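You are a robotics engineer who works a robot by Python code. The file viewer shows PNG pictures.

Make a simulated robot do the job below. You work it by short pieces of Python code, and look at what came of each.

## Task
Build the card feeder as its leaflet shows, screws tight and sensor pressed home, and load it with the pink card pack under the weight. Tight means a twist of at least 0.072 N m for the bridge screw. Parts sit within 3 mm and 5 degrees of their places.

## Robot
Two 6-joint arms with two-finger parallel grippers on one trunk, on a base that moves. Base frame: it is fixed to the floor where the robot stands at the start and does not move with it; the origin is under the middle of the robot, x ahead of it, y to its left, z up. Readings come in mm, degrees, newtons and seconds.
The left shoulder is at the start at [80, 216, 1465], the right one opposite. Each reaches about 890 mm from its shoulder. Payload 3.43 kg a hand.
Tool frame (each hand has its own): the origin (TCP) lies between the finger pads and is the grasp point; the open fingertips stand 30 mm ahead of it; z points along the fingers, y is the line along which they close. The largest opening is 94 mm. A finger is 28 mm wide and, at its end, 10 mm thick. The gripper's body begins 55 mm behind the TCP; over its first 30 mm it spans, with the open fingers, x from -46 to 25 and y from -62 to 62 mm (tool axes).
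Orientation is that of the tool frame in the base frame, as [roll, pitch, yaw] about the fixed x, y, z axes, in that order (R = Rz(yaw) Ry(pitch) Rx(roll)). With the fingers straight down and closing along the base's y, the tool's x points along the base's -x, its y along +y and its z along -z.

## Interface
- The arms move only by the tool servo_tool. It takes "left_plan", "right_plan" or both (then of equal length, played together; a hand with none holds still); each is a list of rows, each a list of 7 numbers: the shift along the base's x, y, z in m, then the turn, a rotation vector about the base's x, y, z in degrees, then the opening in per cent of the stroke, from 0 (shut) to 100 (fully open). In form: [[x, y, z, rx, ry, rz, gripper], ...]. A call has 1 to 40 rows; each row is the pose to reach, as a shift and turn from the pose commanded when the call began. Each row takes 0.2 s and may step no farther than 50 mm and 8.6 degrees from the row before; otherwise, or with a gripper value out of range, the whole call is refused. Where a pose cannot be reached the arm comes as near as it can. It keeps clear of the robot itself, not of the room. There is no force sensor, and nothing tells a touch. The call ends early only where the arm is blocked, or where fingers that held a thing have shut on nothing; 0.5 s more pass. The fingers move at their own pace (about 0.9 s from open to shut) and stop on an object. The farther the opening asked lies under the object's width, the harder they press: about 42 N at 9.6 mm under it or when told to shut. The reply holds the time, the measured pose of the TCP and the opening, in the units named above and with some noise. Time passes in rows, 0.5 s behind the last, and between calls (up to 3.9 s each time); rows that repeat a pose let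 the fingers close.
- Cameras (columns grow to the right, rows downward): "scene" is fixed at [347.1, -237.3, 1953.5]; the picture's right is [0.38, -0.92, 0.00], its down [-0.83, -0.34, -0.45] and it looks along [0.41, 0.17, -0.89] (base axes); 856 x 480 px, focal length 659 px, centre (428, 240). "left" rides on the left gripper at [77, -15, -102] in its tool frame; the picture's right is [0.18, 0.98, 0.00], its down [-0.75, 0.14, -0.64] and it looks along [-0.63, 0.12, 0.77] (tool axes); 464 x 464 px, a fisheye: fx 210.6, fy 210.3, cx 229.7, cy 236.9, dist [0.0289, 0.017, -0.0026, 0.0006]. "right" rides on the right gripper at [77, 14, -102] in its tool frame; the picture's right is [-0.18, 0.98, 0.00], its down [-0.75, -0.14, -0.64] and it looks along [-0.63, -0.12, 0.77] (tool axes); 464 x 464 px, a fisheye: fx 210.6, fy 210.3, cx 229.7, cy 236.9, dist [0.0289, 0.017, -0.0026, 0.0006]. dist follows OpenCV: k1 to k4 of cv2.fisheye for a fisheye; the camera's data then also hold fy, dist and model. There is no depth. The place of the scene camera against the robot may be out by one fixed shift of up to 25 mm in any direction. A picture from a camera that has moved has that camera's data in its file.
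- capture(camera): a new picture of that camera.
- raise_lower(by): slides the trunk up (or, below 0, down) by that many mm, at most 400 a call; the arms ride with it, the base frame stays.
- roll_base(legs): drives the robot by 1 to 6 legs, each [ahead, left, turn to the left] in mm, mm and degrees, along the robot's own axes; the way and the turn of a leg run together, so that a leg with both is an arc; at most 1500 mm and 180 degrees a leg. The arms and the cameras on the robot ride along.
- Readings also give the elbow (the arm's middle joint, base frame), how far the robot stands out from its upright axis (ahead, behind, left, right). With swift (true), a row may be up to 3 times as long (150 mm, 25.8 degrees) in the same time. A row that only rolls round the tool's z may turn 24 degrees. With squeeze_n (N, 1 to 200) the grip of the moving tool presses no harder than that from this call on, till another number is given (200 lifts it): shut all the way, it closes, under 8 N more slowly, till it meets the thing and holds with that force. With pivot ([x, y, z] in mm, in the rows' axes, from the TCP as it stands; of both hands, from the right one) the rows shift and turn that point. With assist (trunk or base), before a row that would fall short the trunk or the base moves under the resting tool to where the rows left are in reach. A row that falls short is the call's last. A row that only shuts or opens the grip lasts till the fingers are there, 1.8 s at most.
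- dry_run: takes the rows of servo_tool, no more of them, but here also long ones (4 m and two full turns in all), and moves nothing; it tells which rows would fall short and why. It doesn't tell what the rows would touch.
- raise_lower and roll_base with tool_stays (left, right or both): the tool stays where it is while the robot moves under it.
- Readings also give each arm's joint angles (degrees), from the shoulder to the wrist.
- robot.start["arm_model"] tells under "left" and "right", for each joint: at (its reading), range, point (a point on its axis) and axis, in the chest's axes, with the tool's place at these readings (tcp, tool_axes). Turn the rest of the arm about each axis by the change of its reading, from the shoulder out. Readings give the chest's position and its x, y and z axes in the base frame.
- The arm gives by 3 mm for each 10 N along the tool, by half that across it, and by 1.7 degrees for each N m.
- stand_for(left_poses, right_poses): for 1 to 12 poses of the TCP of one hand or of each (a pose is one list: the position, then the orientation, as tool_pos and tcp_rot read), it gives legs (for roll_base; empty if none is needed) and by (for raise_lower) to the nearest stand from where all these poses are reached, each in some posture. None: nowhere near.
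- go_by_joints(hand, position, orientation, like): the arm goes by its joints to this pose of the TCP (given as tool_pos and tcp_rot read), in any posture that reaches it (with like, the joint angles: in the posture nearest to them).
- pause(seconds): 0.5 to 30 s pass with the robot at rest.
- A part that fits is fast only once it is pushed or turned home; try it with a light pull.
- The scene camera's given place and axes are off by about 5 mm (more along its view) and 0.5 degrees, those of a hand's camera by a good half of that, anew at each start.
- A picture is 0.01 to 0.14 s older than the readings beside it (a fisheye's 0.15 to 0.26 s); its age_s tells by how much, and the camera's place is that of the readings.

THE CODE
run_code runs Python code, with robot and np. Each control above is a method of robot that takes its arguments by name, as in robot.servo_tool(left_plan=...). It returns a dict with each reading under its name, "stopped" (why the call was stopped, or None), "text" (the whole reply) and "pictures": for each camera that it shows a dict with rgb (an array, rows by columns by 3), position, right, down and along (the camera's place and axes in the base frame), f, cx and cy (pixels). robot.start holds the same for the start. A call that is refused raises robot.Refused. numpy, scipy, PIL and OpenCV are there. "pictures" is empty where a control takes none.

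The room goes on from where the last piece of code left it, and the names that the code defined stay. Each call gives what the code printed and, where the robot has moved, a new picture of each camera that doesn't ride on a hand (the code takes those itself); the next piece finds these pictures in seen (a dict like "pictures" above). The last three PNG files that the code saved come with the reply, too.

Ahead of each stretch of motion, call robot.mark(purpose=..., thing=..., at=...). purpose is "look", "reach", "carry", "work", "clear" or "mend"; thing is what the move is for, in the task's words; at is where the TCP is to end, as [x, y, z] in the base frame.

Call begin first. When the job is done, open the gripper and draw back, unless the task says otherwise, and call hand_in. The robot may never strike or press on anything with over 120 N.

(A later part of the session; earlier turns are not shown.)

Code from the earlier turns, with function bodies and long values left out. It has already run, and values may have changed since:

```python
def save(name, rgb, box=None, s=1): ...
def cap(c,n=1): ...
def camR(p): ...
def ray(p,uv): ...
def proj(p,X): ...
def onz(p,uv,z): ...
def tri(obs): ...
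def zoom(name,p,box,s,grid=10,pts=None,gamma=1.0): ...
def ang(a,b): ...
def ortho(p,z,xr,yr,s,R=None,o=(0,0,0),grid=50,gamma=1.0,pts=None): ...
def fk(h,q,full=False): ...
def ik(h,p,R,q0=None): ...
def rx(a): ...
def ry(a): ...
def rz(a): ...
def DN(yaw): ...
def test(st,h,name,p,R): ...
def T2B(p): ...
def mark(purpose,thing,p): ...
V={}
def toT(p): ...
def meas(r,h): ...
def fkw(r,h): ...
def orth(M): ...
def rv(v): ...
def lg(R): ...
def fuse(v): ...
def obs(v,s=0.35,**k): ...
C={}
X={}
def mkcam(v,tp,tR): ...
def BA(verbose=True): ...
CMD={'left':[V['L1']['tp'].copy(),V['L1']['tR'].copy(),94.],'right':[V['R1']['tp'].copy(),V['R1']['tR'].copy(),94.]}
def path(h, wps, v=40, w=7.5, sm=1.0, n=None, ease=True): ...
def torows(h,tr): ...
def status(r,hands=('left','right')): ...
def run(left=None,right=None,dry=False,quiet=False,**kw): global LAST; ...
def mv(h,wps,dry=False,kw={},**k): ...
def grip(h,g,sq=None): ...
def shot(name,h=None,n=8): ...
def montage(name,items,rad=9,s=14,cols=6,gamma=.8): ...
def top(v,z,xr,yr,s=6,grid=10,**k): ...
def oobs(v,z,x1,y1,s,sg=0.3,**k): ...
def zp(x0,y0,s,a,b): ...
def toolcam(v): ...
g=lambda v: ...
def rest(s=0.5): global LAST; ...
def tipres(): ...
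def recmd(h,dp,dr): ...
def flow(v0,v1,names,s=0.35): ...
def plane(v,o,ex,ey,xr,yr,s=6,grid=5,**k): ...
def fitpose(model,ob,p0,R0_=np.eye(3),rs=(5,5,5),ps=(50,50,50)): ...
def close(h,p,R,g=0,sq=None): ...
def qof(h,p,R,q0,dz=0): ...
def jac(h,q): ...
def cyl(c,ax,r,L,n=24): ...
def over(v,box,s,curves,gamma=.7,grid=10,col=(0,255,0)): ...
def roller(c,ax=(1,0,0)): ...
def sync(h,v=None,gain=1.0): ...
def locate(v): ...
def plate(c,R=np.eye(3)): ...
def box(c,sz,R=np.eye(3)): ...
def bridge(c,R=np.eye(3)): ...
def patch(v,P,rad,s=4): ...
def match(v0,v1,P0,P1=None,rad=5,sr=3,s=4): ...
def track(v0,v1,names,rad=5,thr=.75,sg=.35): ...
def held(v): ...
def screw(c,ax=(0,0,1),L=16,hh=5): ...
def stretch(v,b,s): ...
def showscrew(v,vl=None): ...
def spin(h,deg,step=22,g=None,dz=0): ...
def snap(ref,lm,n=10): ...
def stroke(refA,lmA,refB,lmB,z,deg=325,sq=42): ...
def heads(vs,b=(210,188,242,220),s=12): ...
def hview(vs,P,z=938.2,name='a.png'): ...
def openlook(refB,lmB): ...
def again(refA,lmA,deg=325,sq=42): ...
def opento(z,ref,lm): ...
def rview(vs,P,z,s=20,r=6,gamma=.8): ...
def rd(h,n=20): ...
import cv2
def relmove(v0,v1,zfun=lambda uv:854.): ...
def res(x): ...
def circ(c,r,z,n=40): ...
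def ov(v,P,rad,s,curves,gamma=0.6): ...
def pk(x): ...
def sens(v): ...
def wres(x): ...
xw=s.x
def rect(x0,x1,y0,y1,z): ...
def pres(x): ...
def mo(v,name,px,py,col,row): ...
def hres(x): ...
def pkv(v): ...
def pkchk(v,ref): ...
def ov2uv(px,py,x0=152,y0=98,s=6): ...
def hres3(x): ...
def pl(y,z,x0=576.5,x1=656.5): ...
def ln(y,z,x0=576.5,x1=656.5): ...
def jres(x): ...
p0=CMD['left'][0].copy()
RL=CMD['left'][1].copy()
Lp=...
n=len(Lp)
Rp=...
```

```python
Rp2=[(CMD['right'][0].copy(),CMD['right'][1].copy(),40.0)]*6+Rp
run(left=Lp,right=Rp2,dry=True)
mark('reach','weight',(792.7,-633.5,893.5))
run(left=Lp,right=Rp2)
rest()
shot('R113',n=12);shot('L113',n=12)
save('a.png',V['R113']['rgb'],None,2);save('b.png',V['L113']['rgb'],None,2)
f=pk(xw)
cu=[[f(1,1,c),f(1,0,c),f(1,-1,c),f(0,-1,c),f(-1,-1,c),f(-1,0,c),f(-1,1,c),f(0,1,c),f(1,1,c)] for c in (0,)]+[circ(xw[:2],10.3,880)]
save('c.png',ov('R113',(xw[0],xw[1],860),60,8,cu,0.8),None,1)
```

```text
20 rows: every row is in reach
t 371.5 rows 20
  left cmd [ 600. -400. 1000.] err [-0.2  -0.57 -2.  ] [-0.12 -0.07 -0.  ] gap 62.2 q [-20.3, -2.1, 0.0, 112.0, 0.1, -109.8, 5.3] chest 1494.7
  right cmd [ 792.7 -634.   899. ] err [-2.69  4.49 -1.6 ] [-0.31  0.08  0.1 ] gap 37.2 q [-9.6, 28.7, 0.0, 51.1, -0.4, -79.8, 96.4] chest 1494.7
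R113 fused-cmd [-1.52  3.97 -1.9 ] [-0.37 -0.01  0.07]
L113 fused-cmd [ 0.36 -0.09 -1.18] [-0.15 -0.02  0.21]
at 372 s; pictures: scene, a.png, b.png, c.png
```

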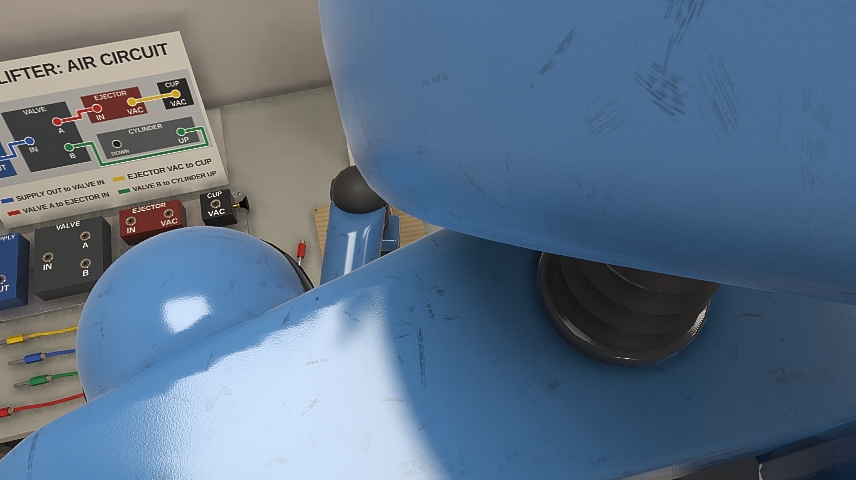

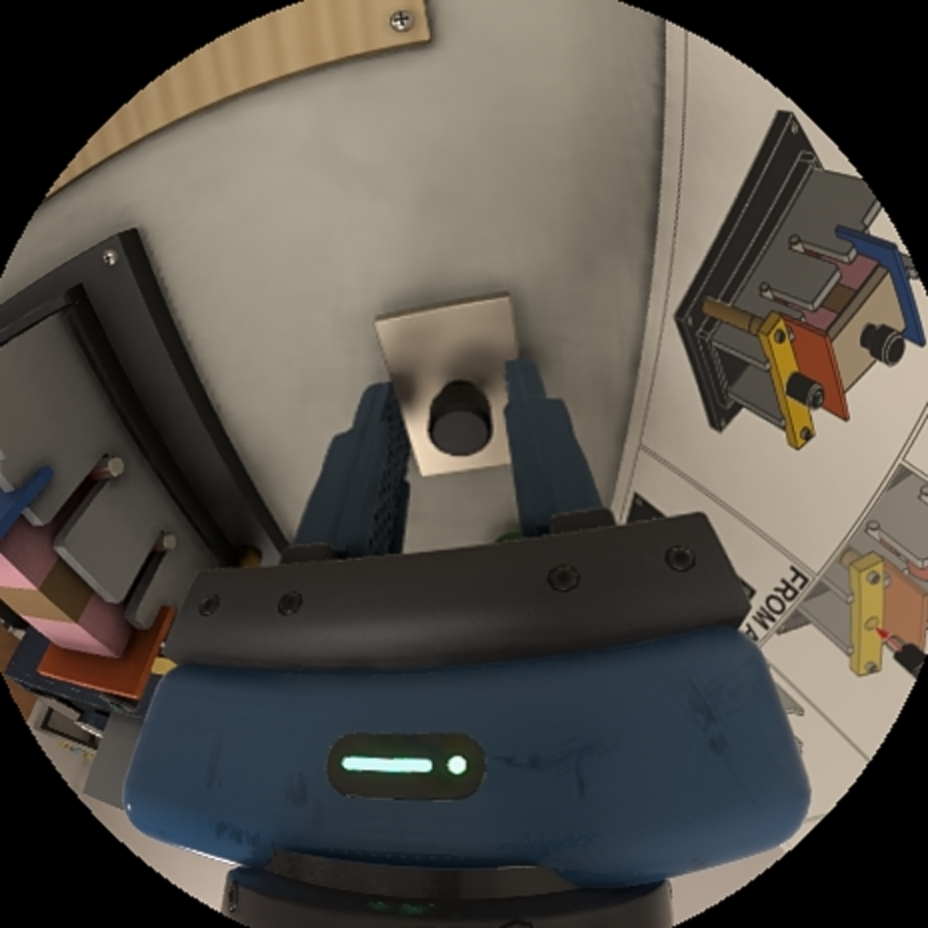

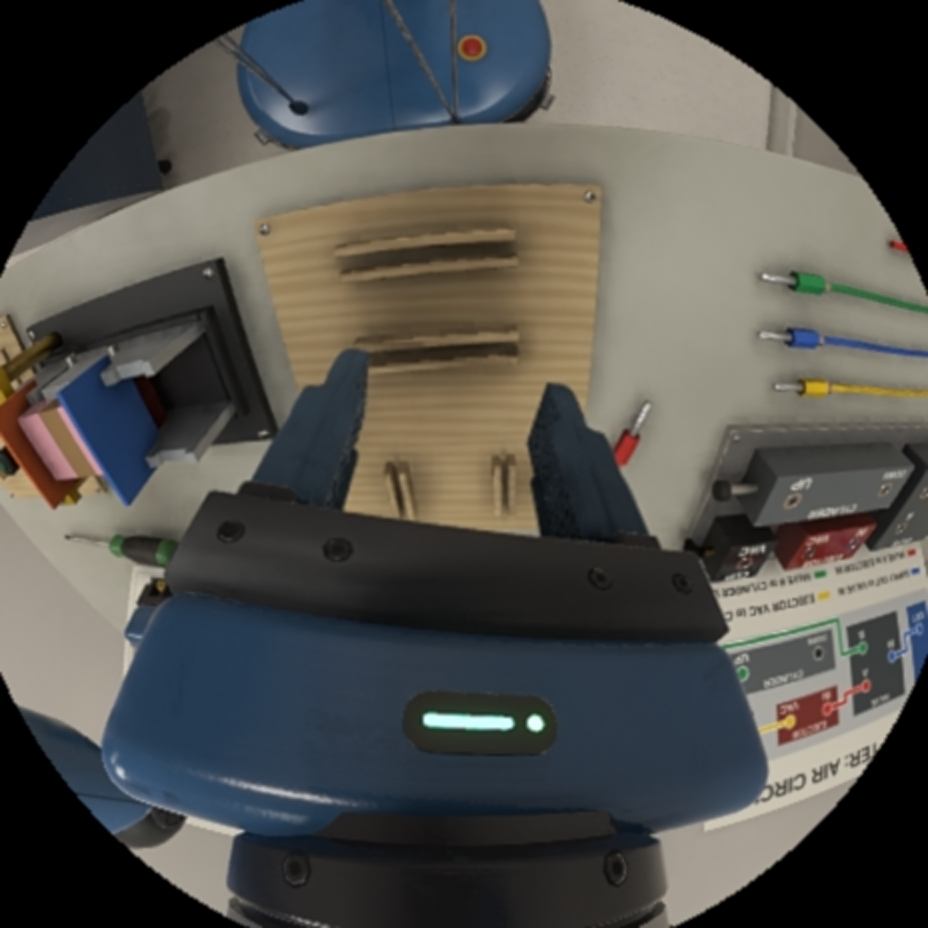

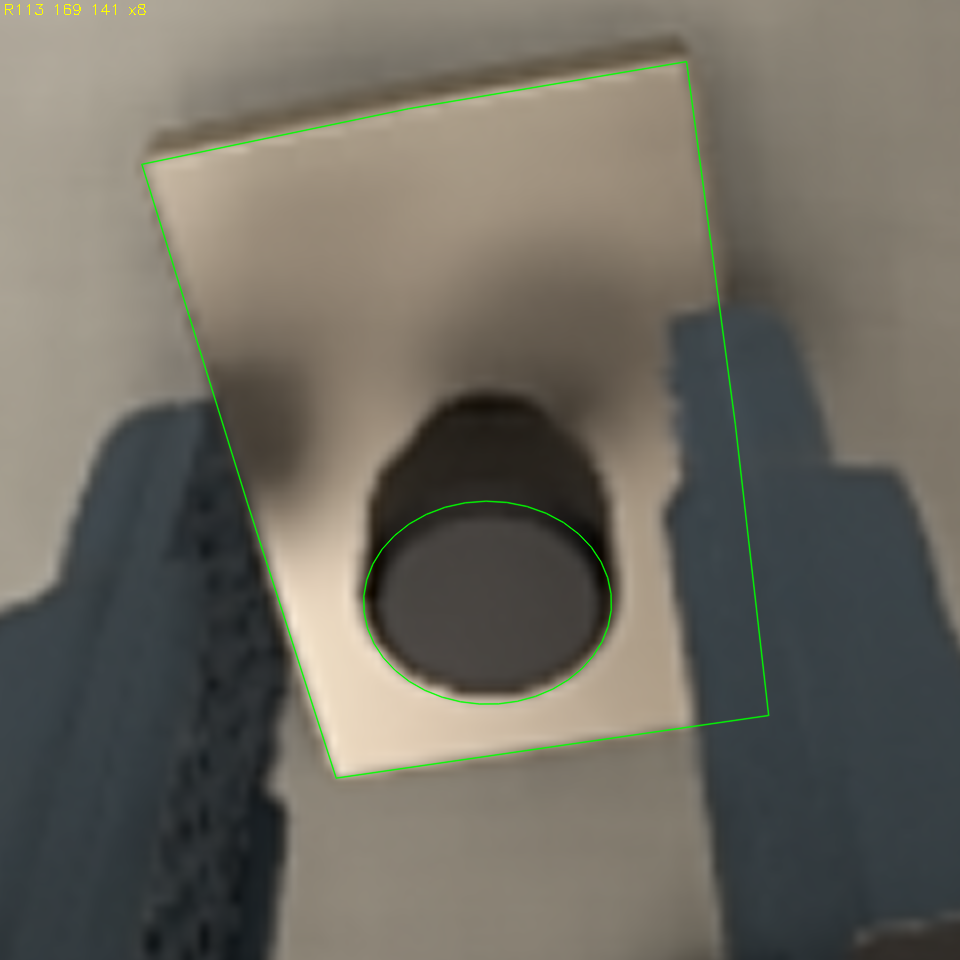

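```python
p=CMD['right'][0]+[1.2,-2.4,-4.0]
close('right',p,DN(-86.8),0,25)
shot('R114',n=12)
save('c.png',ov('R114',(xw[0],xw[1],860),60,8,cu,0.8),None,1)
I=V['R113']['f32'] if 'f32' in V['R113'] else V['R113']['rgb']
def crop(I,b,s,g=0.7):
    im=cv2.resize(np.asarray(I,np.float32)[b[1]:b[3],b[0]:b[2]],None,fx=s,fy=s,interpolation=cv2.INTER_CUBIC)
    return (255*(np.clip(im,0,255)/255)**g).astype(np.uint8)
save('a.png',np.ascontiguousarray(np.rot90(crop(I,(330,50,464,230),7),1)),None,1)
save('b.png',plane('R113',np.array([650.5,0,0.]),np.array([0,1.,0]),np.array([0,0,1.]),(-700,-570),(855,965),s=8,grid=10,gamma=0.6),None,1)
```

```text
t 373.5 rows 2
  right cmd [ 793.9 -636.4  895. ] err [-1.1   3.25 -2.4 ] [ 0.1   0.01 -0.1 ] gap 21.4 q [-9.0, 29.1, 0.0, 49.6, 0.1, -78.6, 95.8] chest 1494.7
R114 fused-cmd [-0.5   3.52 -2.5 ] [ 0.08  0.   -0.07]
at 374 s; pictures: scene, c.png, a.png, b.png
```

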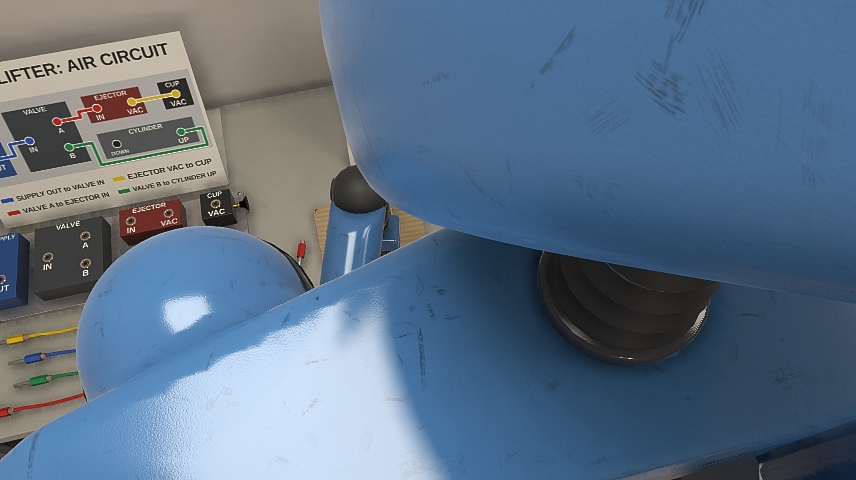

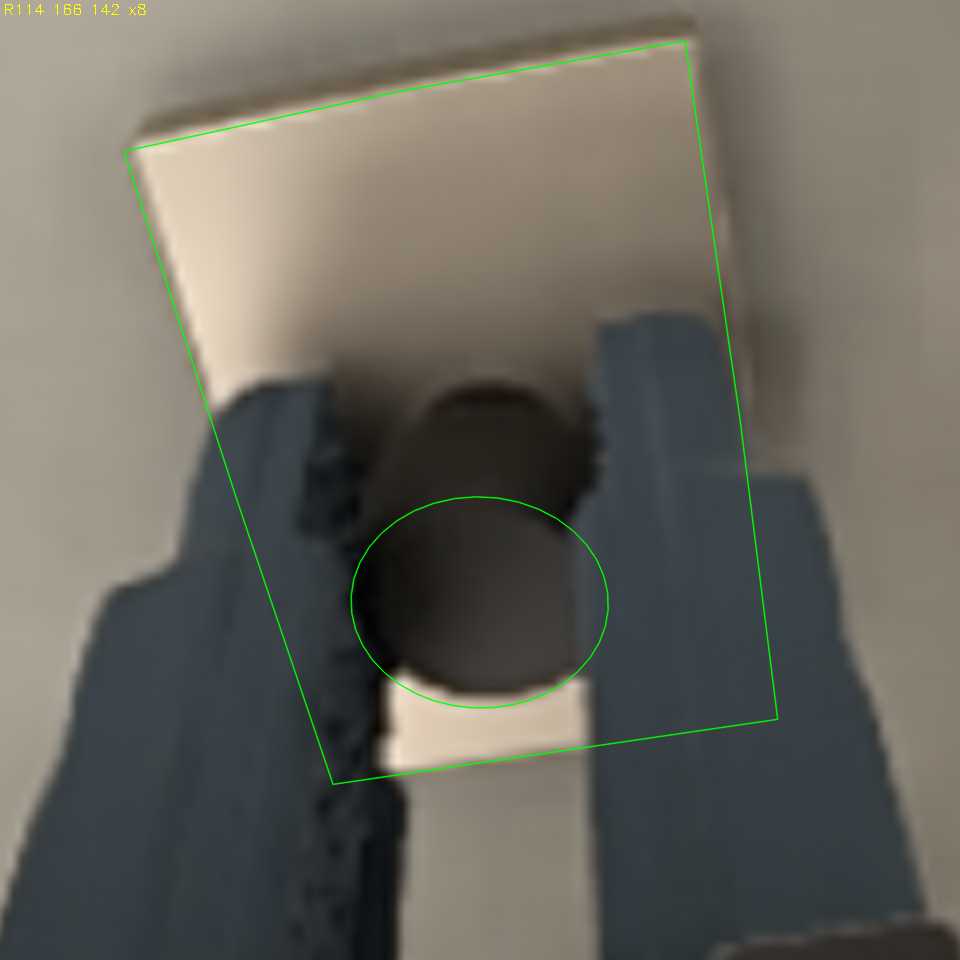

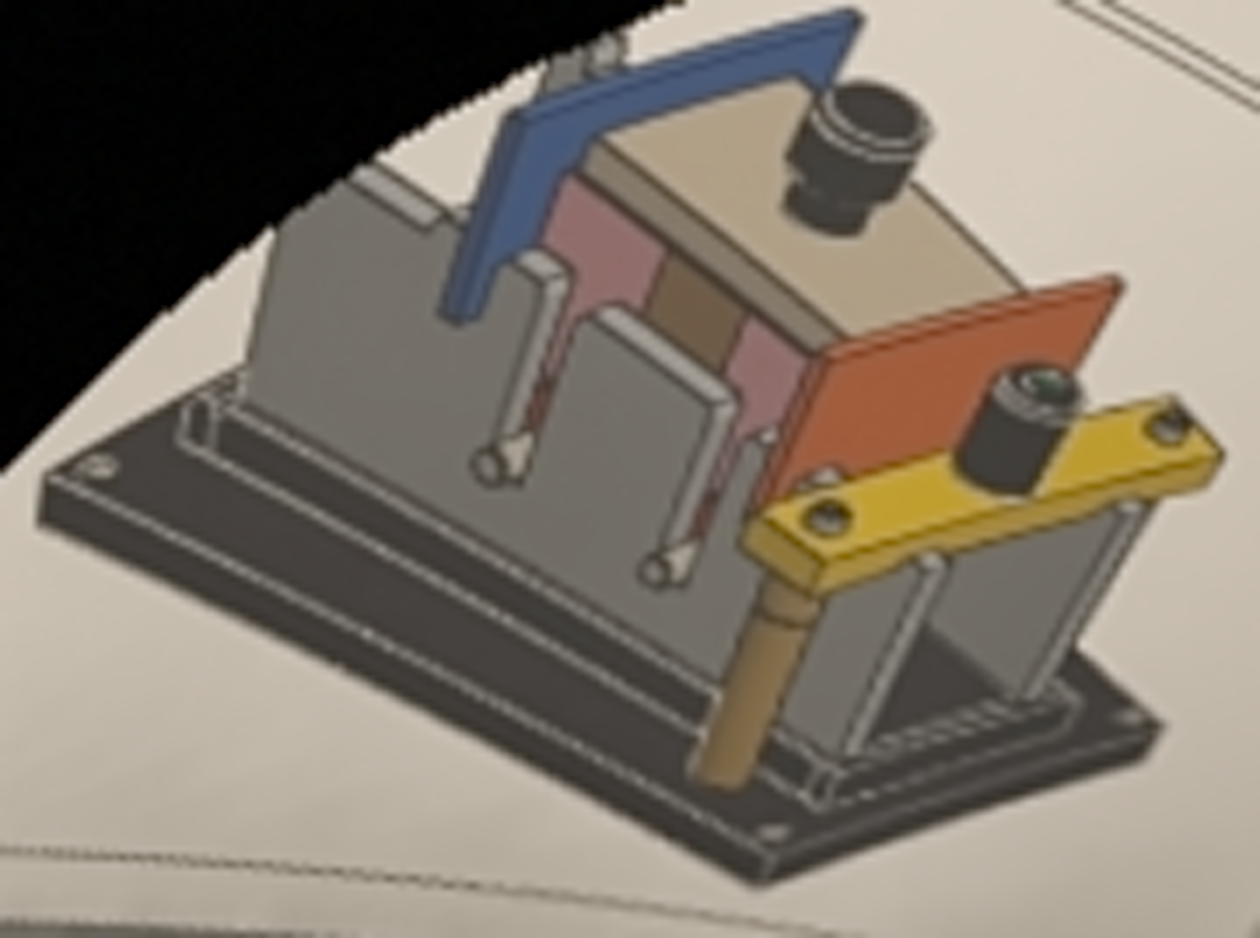

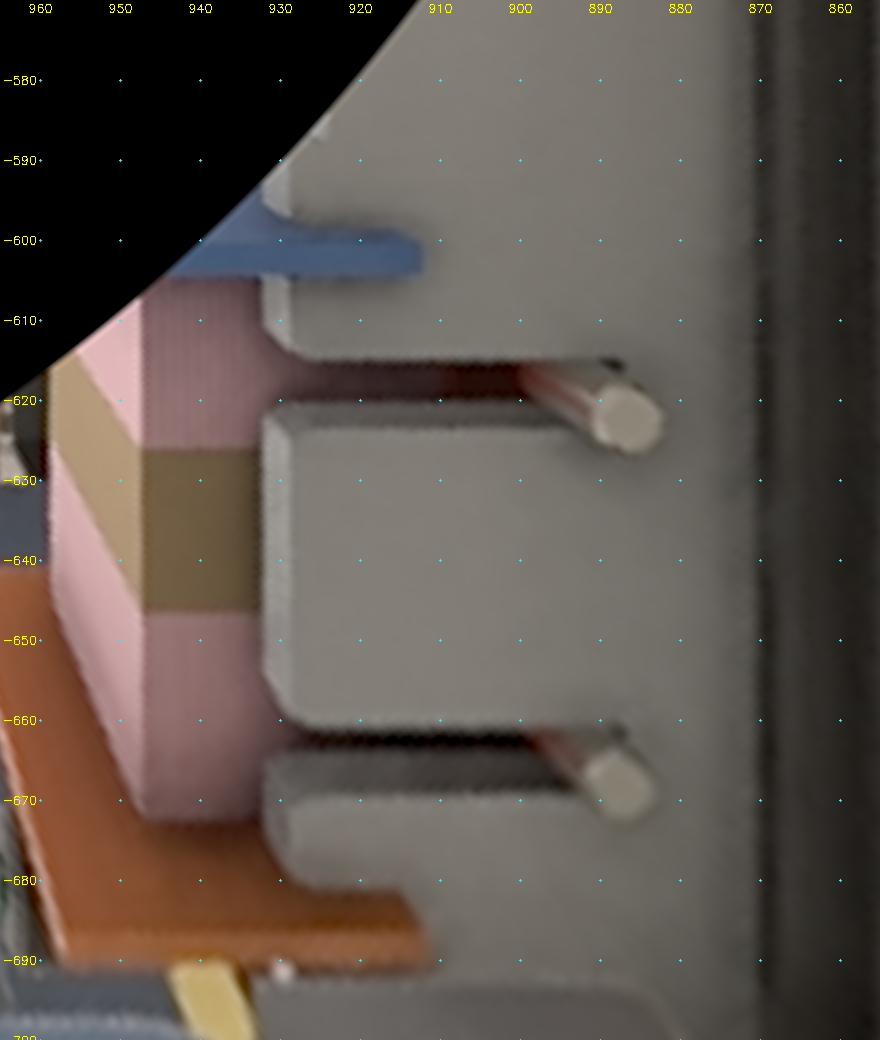

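```python
mark('carry','weight',(616.2,-643.1,989.3))
p0=CMD['right'][0].copy()
Rp=path('right',[(p0+[-2,0,22],None,0,14),((750,-640,975),DN(-88),0,35),((700,-644,1012),DN(-89.5),0,35),((632,-644.5,1013),DN(-89.5),0,28),((617.3,-644.5,1009),DN(-89.5),0,9)])
print([np.round(r[0]).tolist() for r in Rp])
run(right=Rp,dry=True)
run(right=Rp)
rest()
shot('R115',n=12)
track('R88','R115',['scN','scF','u4','b1'],thr=0.6)
save('a.png',V['R115']['rgb'],None,2)
montage('b.png',[('R115',n) for n in ['scN','scF','u4','b1','b4','u1']])
zoom('c.png',V['R115'],(160,95,290,250),7,grid=10,gamma=0.8)
```

```text
[[794.0, -636.0, 898.0], [792.0, -636.0, 908.0], [783.0, -637.0, 928.0], [766.0, -639.0, 953.0], [744.0, -640.0, 977.0], [718.0, -642.0, 998.0], [691.0, -644.0, 1010.0], [664.0, -644.0, 1013.0], [641.0, -644.0, 1012.0], [626.0, -644.0, 1011.0], [619.0, -644.0, 1010.0], [617.0, -644.0, 1009.0]]
12 rows: every row is in reach
t 376.2 rows 12
  right cmd [ 617.3 -644.5 1009. ] err [-2.37  1.99 -0.2 ] [ 0.  -0.3 -0. ] gap 21.3 q [-12.3, -1.7, 0.0, 113.1, -0.1, -111.1, 101.8] chest 1494.7
R115 fused-cmd [-1.85  1.85 -1.74] [ 0.02 -0.26  0.02]
lost scN 0.08
R115 corr [ 0.16 -0.2   0.45 -0.02 -0.02 -0.08] tp [ 615.61 -642.85 1007.7 ] -cmd [-1.69  1.65 -1.3 ] [ 0.   -0.28 -0.06] rms 0.18 []
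at 377 s; pictures: scene, a.png, b.png, c.png
```

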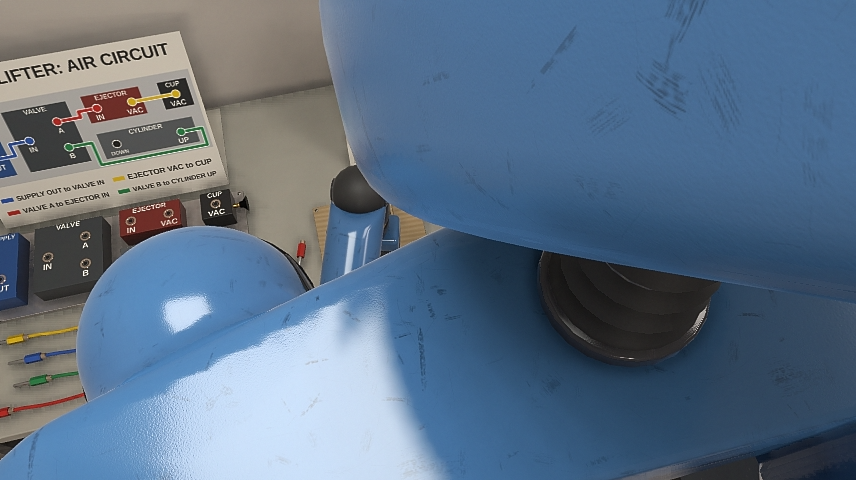

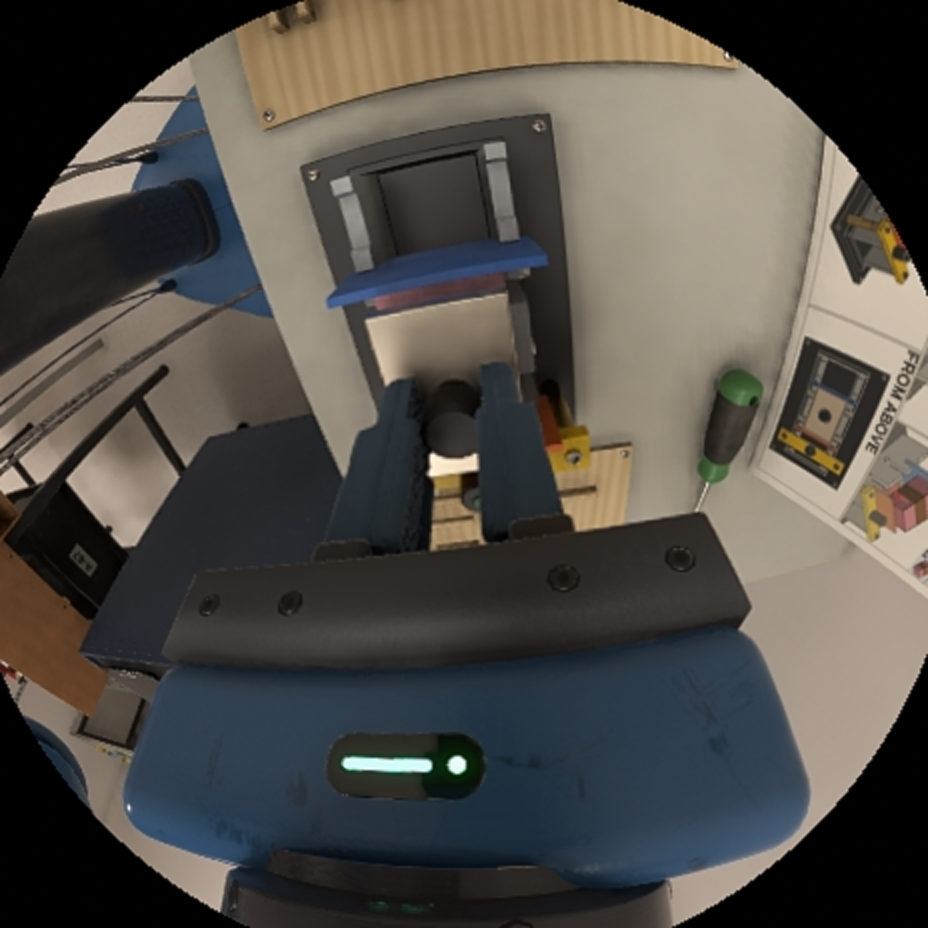

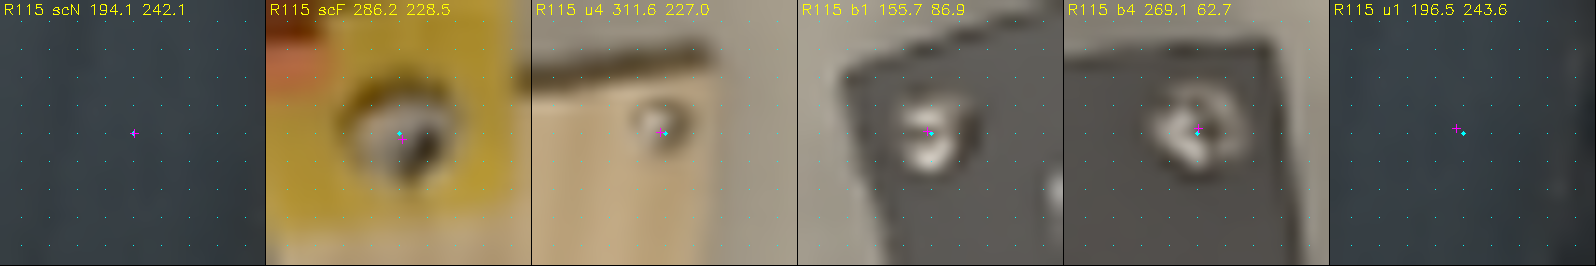

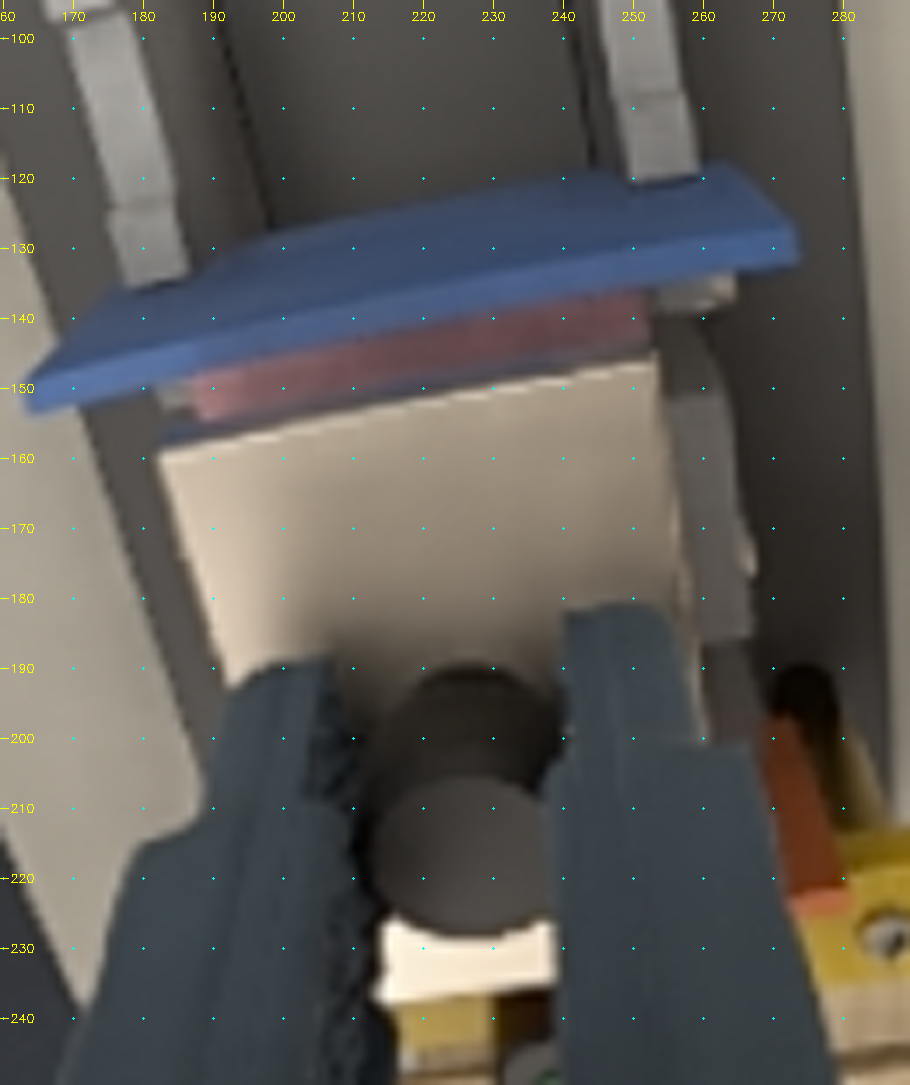

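```python
obs('R115',b4=(269.1,62.6))
locate('R115')
c=C['R115'];zt=c['tp'][2]-37.2
A=onz(c,(182.1,159.3),zt);B=onz(c,(253.4,145.9),zt);E=onz(c,(226,237.0),zt)
print(A,B,E,np.linalg.norm(A-B),np.degrees(np.arctan2(*(B-A)[[1,0]])))
wc=np.array([(A[0]+B[0])/2+35.6*(B-A)[1]/(B-A)[0],((A[1]+B[1])/2+E[1])/2,zt]);print('centre',wc,wc-c['tp'])
print('blue inner',onz(c,(163.3,154),958.5),onz(c,(274,132.3),958.5))
print('orange top',onz(c,(280.5,221.5),958.5),onz(c,(281.3,224.3),958.5))
print('pack sides',onz(c,(186.8,151),946),onz(c,(252.2,140),946))
```

```text
R115 corr [ 0.17 -0.23  0.43 -0.02 -0.02 -0.09] tp [ 615.62 -642.88 1007.69] -cmd [-1.68  1.62 -1.31] [ 0.   -0.28 -0.07] rms 0.16 []
[ 591.97 -607.7   970.49] [ 639.97 -607.7   970.49] [ 607.97 -680.1   970.49] 47.99620624378929 0.002554506478589255
centre [ 615.97 -643.9   970.49] [  0.35  -1.02 -37.2 ]
blue inner [ 575.97 -603.78  958.5 ] [ 656.29 -603.3   958.5 ]
orange top [ 656.4  -681.26  958.5 ] [ 657.02 -684.49  958.5 ]
pack sides [ 590.46 -609.02  946.  ] [ 641.3  -610.03  946.  ]
at 377 s; pictures: none, as the robot has not moved
```

```python
p0=CMD['right'][0].copy()
mv('right',[(p0+[-0.3,0.9,-3],DN(-89.1),0,2),((p0[0]-0.3,p0[1]+0.9,993),None,0,4),((p0[0]-0.3,p0[1]+0.9,989.0),None,0,2)],sm=0.5)
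rest()
shot('R116',n=12)
track('R115','R116',['scF','u4','b1','b4'])
c=C['R116'];zt=c['tp'][2]-37.2
im=top('R116',zt,(570,662),(-695,-590),s=9,grid=5,gamma=0.7)
save('a.png',im,None,1)
print(zt,c['tp']+[0.35,-1.02,-37.2])
```

```text
t 378.6 rows 8
  right cmd [ 617.  -643.6  989. ] err [-2.34  1.9  -0.7 ] [-0.1 -0.1  0.1] gap 21.3 q [-12.5, -2.3, 0.0, 110.0, -0.2, -107.6, 101.5] chest 1494.7
R116 fused-cmd [-2.55  2.21 -0.84] [-0.17 -0.11  0.1 ]
R116 corr [ 0.88 -0.4  -0.69 -0.01 -0.02 -0.01] tp [ 615.33 -641.79  987.47] -cmd [-1.67  1.81 -1.53] [-0.18 -0.13  0.09] rms 0.09 []
950.2681676879329 [ 615.68 -642.81  950.27]
at 379 s; pictures: scene, a.png
```

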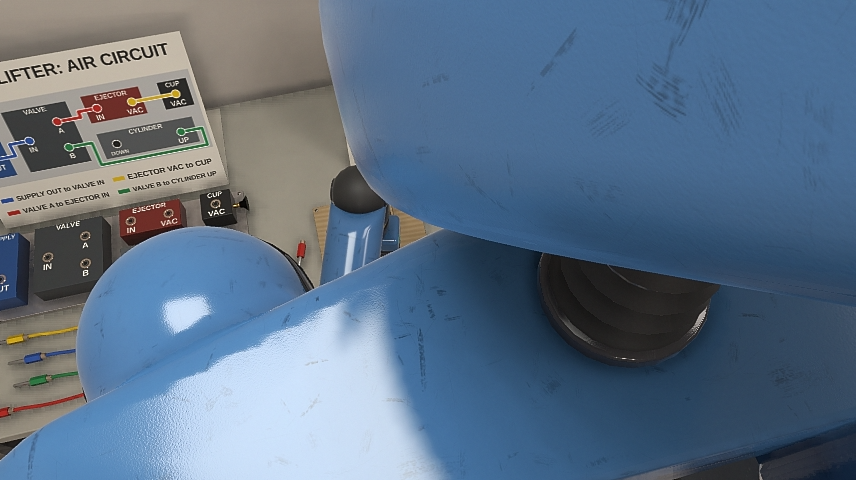

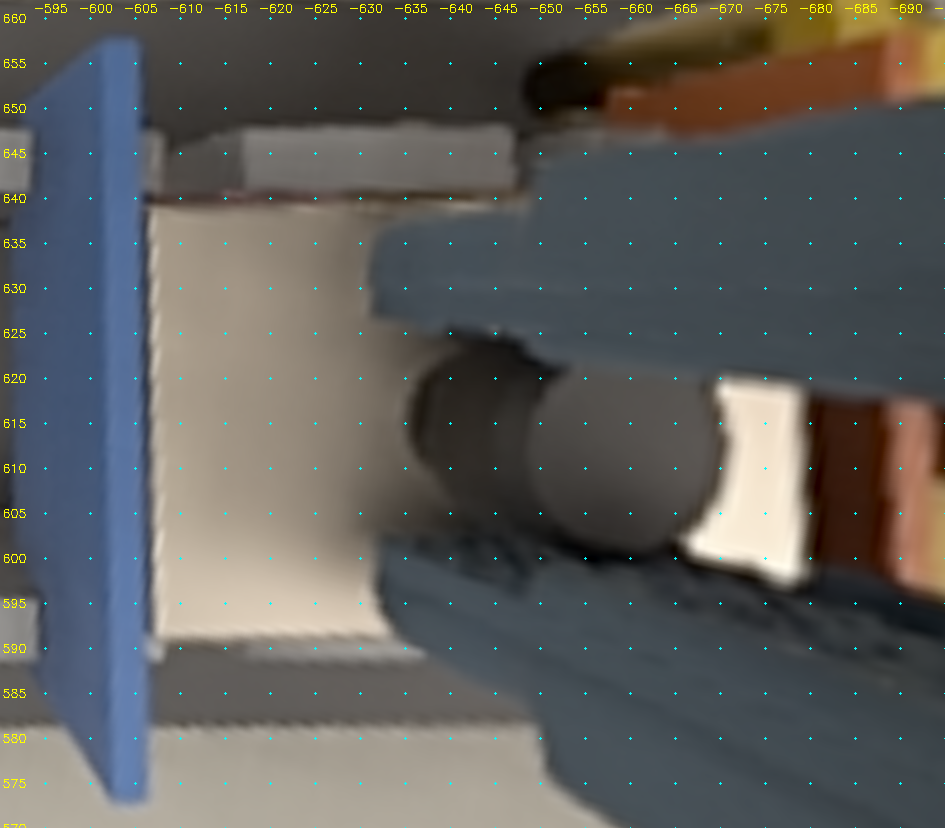

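```python
p0=CMD['right'][0].copy()
mv('right',[(p0+[0.2,-0.1,-2.0],None,0,1.0)],sm=0)
rest()
shot('R117',n=12)
track('R116','R117',['scF','u4','b1','b4'])
```

```text
t 379.9 rows 3
  right cmd [ 617.2 -643.7  987. ] err [-2.42  2.16  1.2 ] [-0.1 -0.   0.1] gap 21.3 q [-12.5, -2.2, 0.0, 109.9, -0.2, -107.6, 101.5] chest 1494.8
R117 fused-cmd [-2.7   2.35  1.02] [-0.11 -0.04  0.1 ]
R117 corr [ 0.95 -0.46 -0.33 -0.02 -0.02 -0.02] tp [ 615.45 -641.81  987.69] -cmd [-1.75  1.89  0.69] [-0.13 -0.06  0.08] rms 0.08 []
at 380 s; pictures: scene
```

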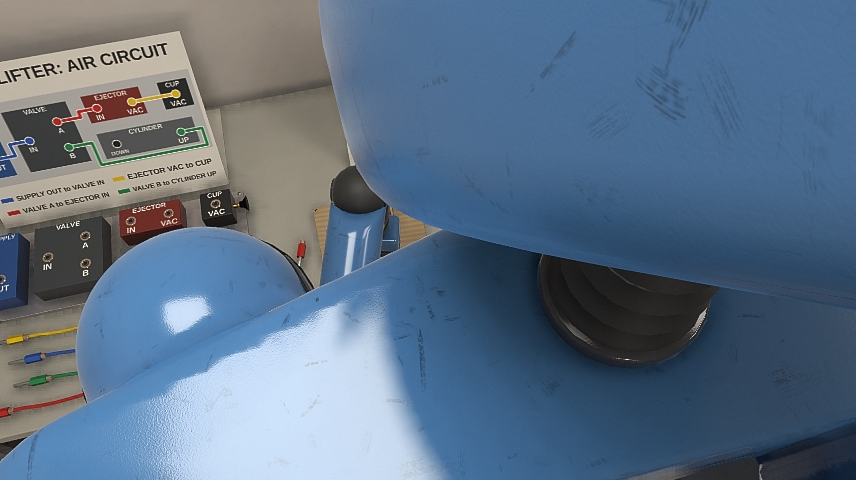

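```python
p0=CMD['right'][0].copy()
mark('clear','weight',(620,-880,1015))
close('right',p0+[0,0,1.3],CMD['right'][1],44)
mv('right',[((617,-645,1014),None,46,14),((617,-675,1021),None,50,25),((617,-728,1021),None,50,25)])
rest()
shot('R118',n=16);shot('L118',n=12)
track('R88','R118',['scN','scF','u4','b1'],thr=0.6)
save('a.png',V['R118']['rgb'],None,2)
save('b.png',top('R118',951.5,(555,678),(-730,-585),s=8,grid=10,gamma=0.7),None,1)
save('c.png',crop(V['L118']['f32'],(0,120,150,270),6),None,1)
```

```text
t 381.3 rows 2
  right cmd [ 617.2 -643.7  988.3] err [-2.14  2.21 -0.5 ] [-0.1 -0.   0.1] gap 44.3 q [-12.6, -2.3, 0.0, 110.0, -0.2, -107.6, 101.6] chest 1494.7
t 383.4 rows 8
  right cmd [ 617. -728. 1021.] err [-2.16  1.04  0.2 ] [-0.1 -0.1  0.1] gap 48.2 q [2.2, -2.3, 0.0, 116.0, -0.1, -113.6, 86.9] chest 1494.7
R118 fused-cmd [-2.11  1.   -0.54] [-0.12 -0.18  0.09]
L118 fused-cmd [ 0.68 -0.2  -1.34] [-0.16 -0.08  0.26]
R118 corr [-0.19  0.19 -0.69 -0.03 -0.01 -0.01] tp [ 614.7  -726.81 1019.78] -cmd [-2.3   1.19 -1.22] [-0.15 -0.19  0.08] rms 0.16 []
at 384 s; pictures: scene, a.png, b.png, c.png
```

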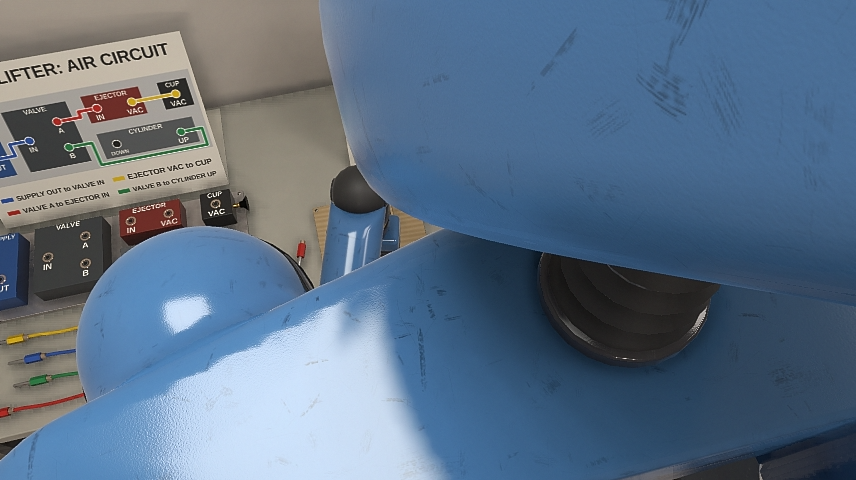

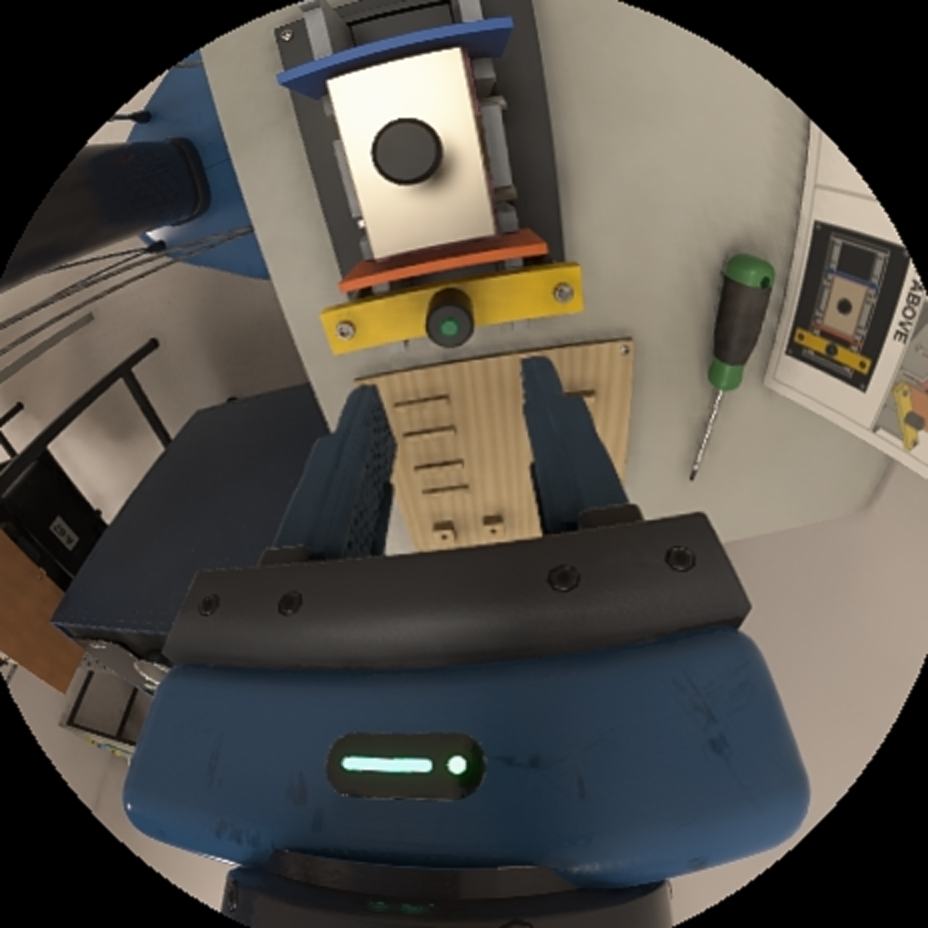

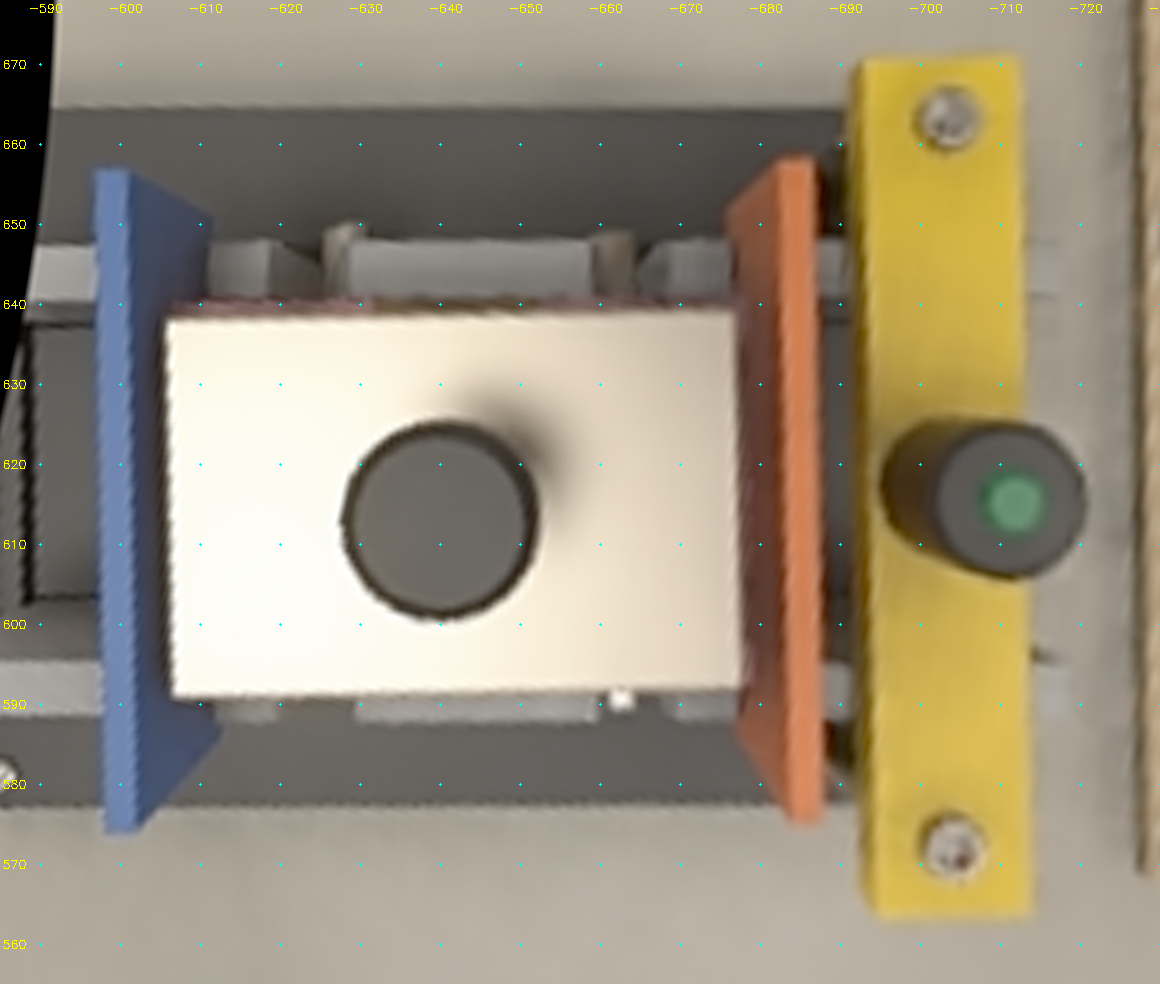

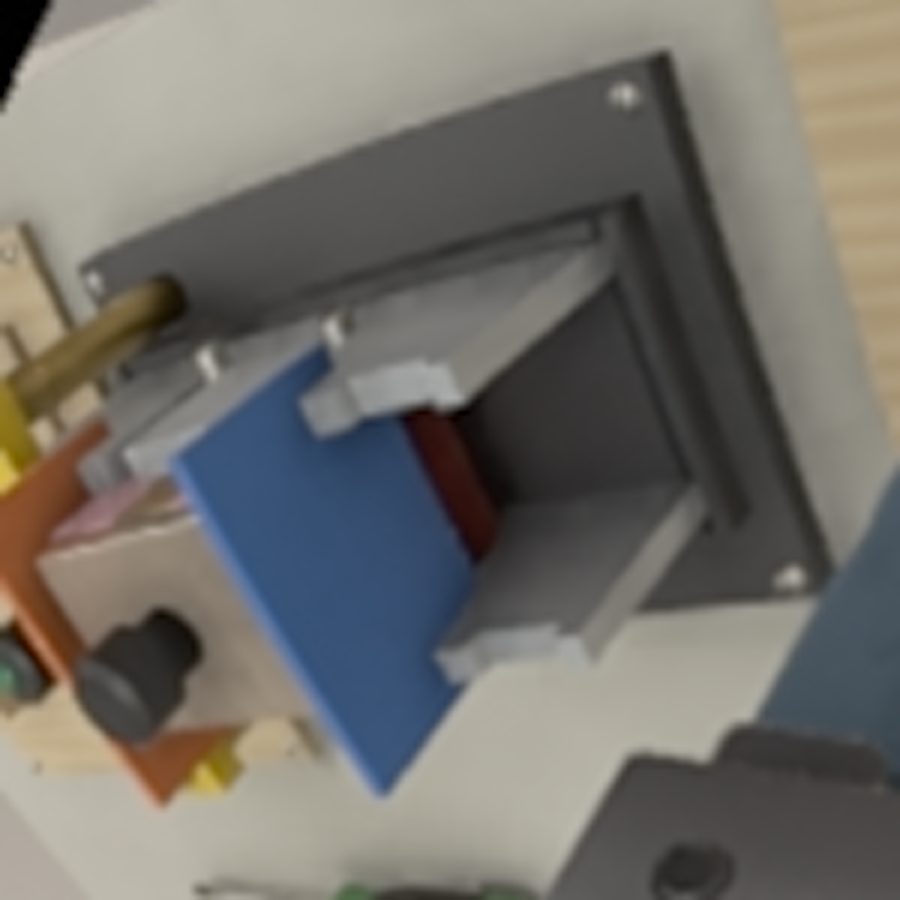

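```python
def leaf(v,uvs,s=6):
    c=C[v]
    # undistorted rays on the plane x=900
    def ray(uv):
        P=onz(c,uv,850.);d=P-np.array(c['position']);return d[1:]/d[0]
    src=np.array([X[n][:2] for n in ('b1','b2','b3','b4')],np.float32)
    return src,ray
save('a.png',crop(V['R115']['f32'],(378,160,452,252),12,0.7),None,1)
save('b.png',crop(V['R118']['f32'],(386,102,460,204),11,0.7),None,1)
```

```text
at 384 s; pictures: a.png, b.png
```

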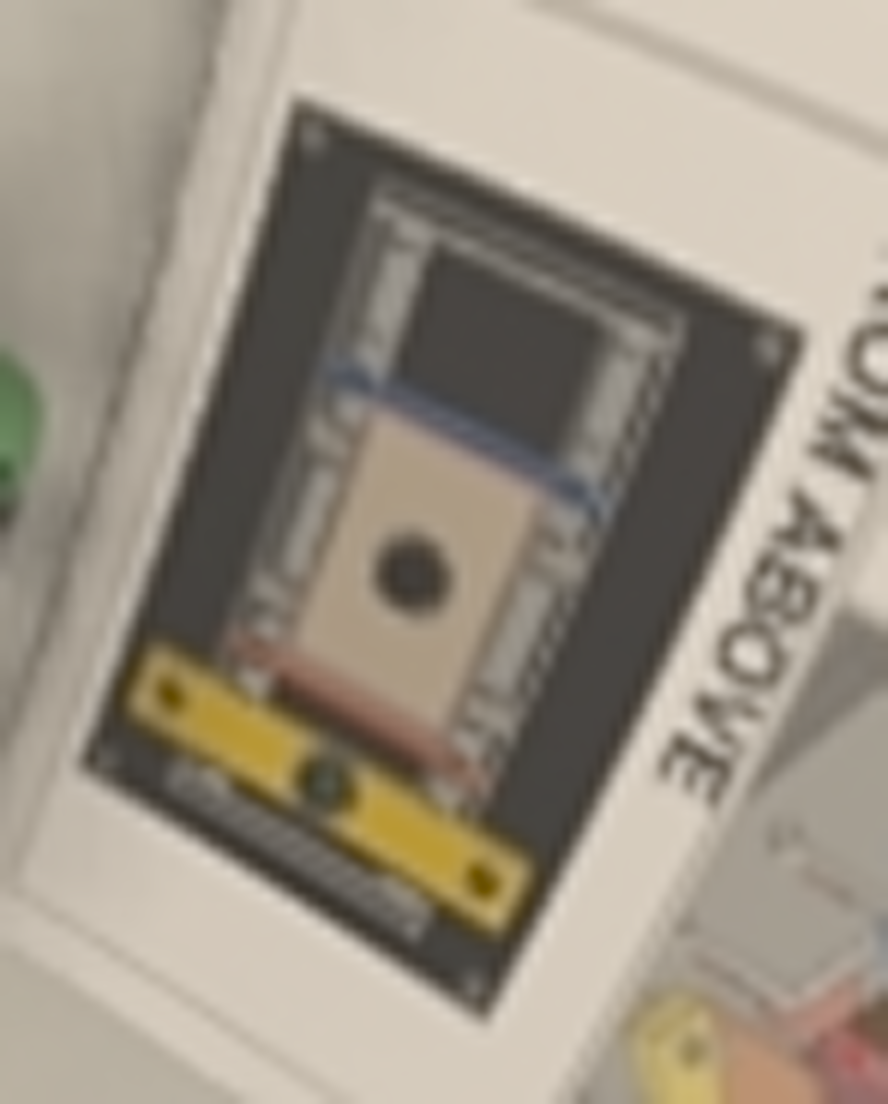

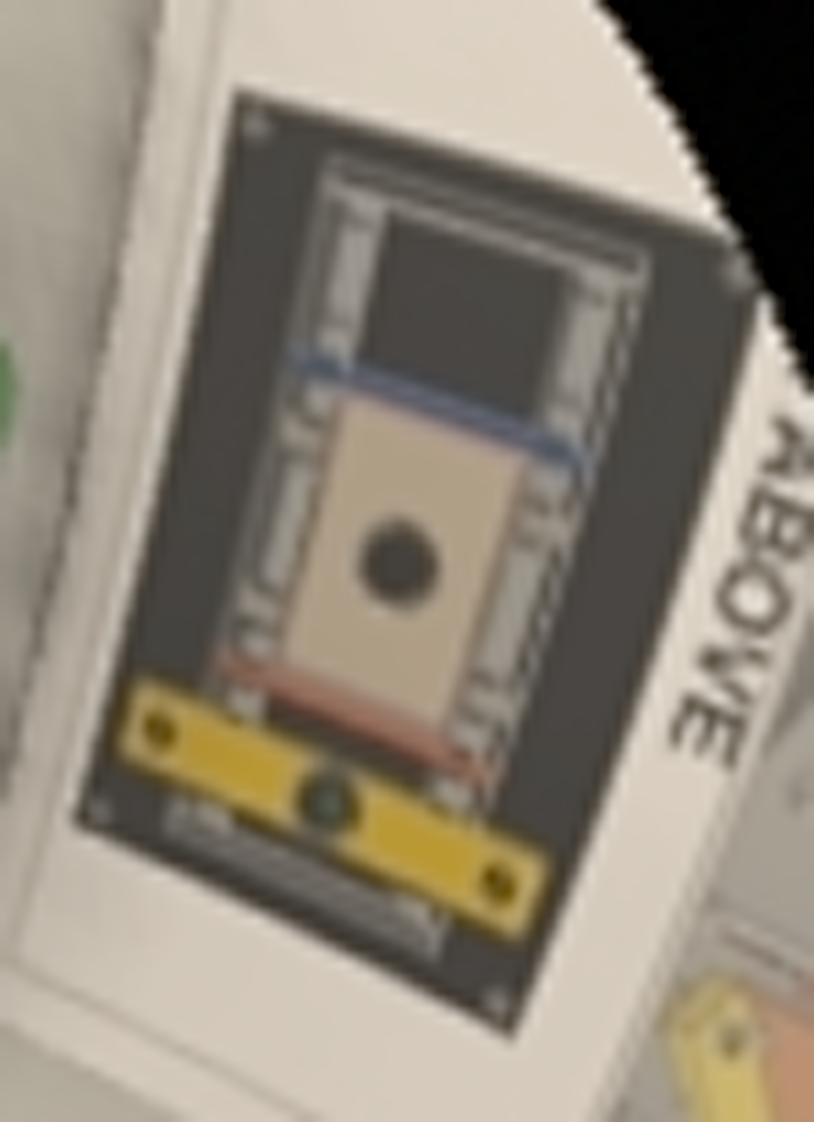

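```python
c=C['R115']
def cu2(px,py): return (378+(px+0.5)/12-0.5,160+(py+0.5)/12-0.5)
def ray(p):
    P=onz(c,cu2(*p),850.);d=P-np.array(V['R115']['tp'])*0-np.array(c['position'])
    a=onz(c,cu2(*p),900.);d=P-a
    return d[1:]/d[0]
src=np.array([ray(p) for p in [(311,136),(107,759),(472,982),(767,347)]])
dst=np.array([X[n][:2] for n in ('b1','b2','b3','b4')])
H,_=cv2.findHomography(src*1000,dst)
for nm,p in dict(knob=(413,575),sensor=(326,783),scN=(171,692),scF=(483,878),blue=(468,440),orange=(356,713)).items():
    q=H@np.r_[ray(p)*1000,1];print(nm,(q[:2]/q[2]).round(1))
c=C['R118']
def fromtop(px,py,z):
    P=np.array([678-py/8,-585-px/8,951.5]);return onz(c,np.array(proj(c,P)).ravel(),z).round(1)
print('real knob',fromtop(440,521,974),'plate',fromtop(454,503,951.5),'sensor',fromtop(1015,503,958.8),'blue',fromtop(117,501,958.5),'orange',fromtop(800,490,958.5),'scN',fromtop(953,847,936),'scF',fromtop(948,117,936))
```

```text
Traceback (most recent call last):
  File "code148", line 7, in <module>
    src=np.array([ray(p) for p in [(311,136),(107,759),(472,982),(767,347)]])
                  ~~~^^^
  File "code148", line 4, in ray
    P=onz(c,cu2(*p),850.);d=P-np.array(V['R115']['tp'])*0-np.array(c['position'])
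  File "code2", line 33, in onz
    d=ray(p,uv); t=(z-p['position'][2])/d[...,2]
TypeError: ray() takes 1 positional argument but 2 were given
at 384 s; pictures: none, as the robot has not moved
```

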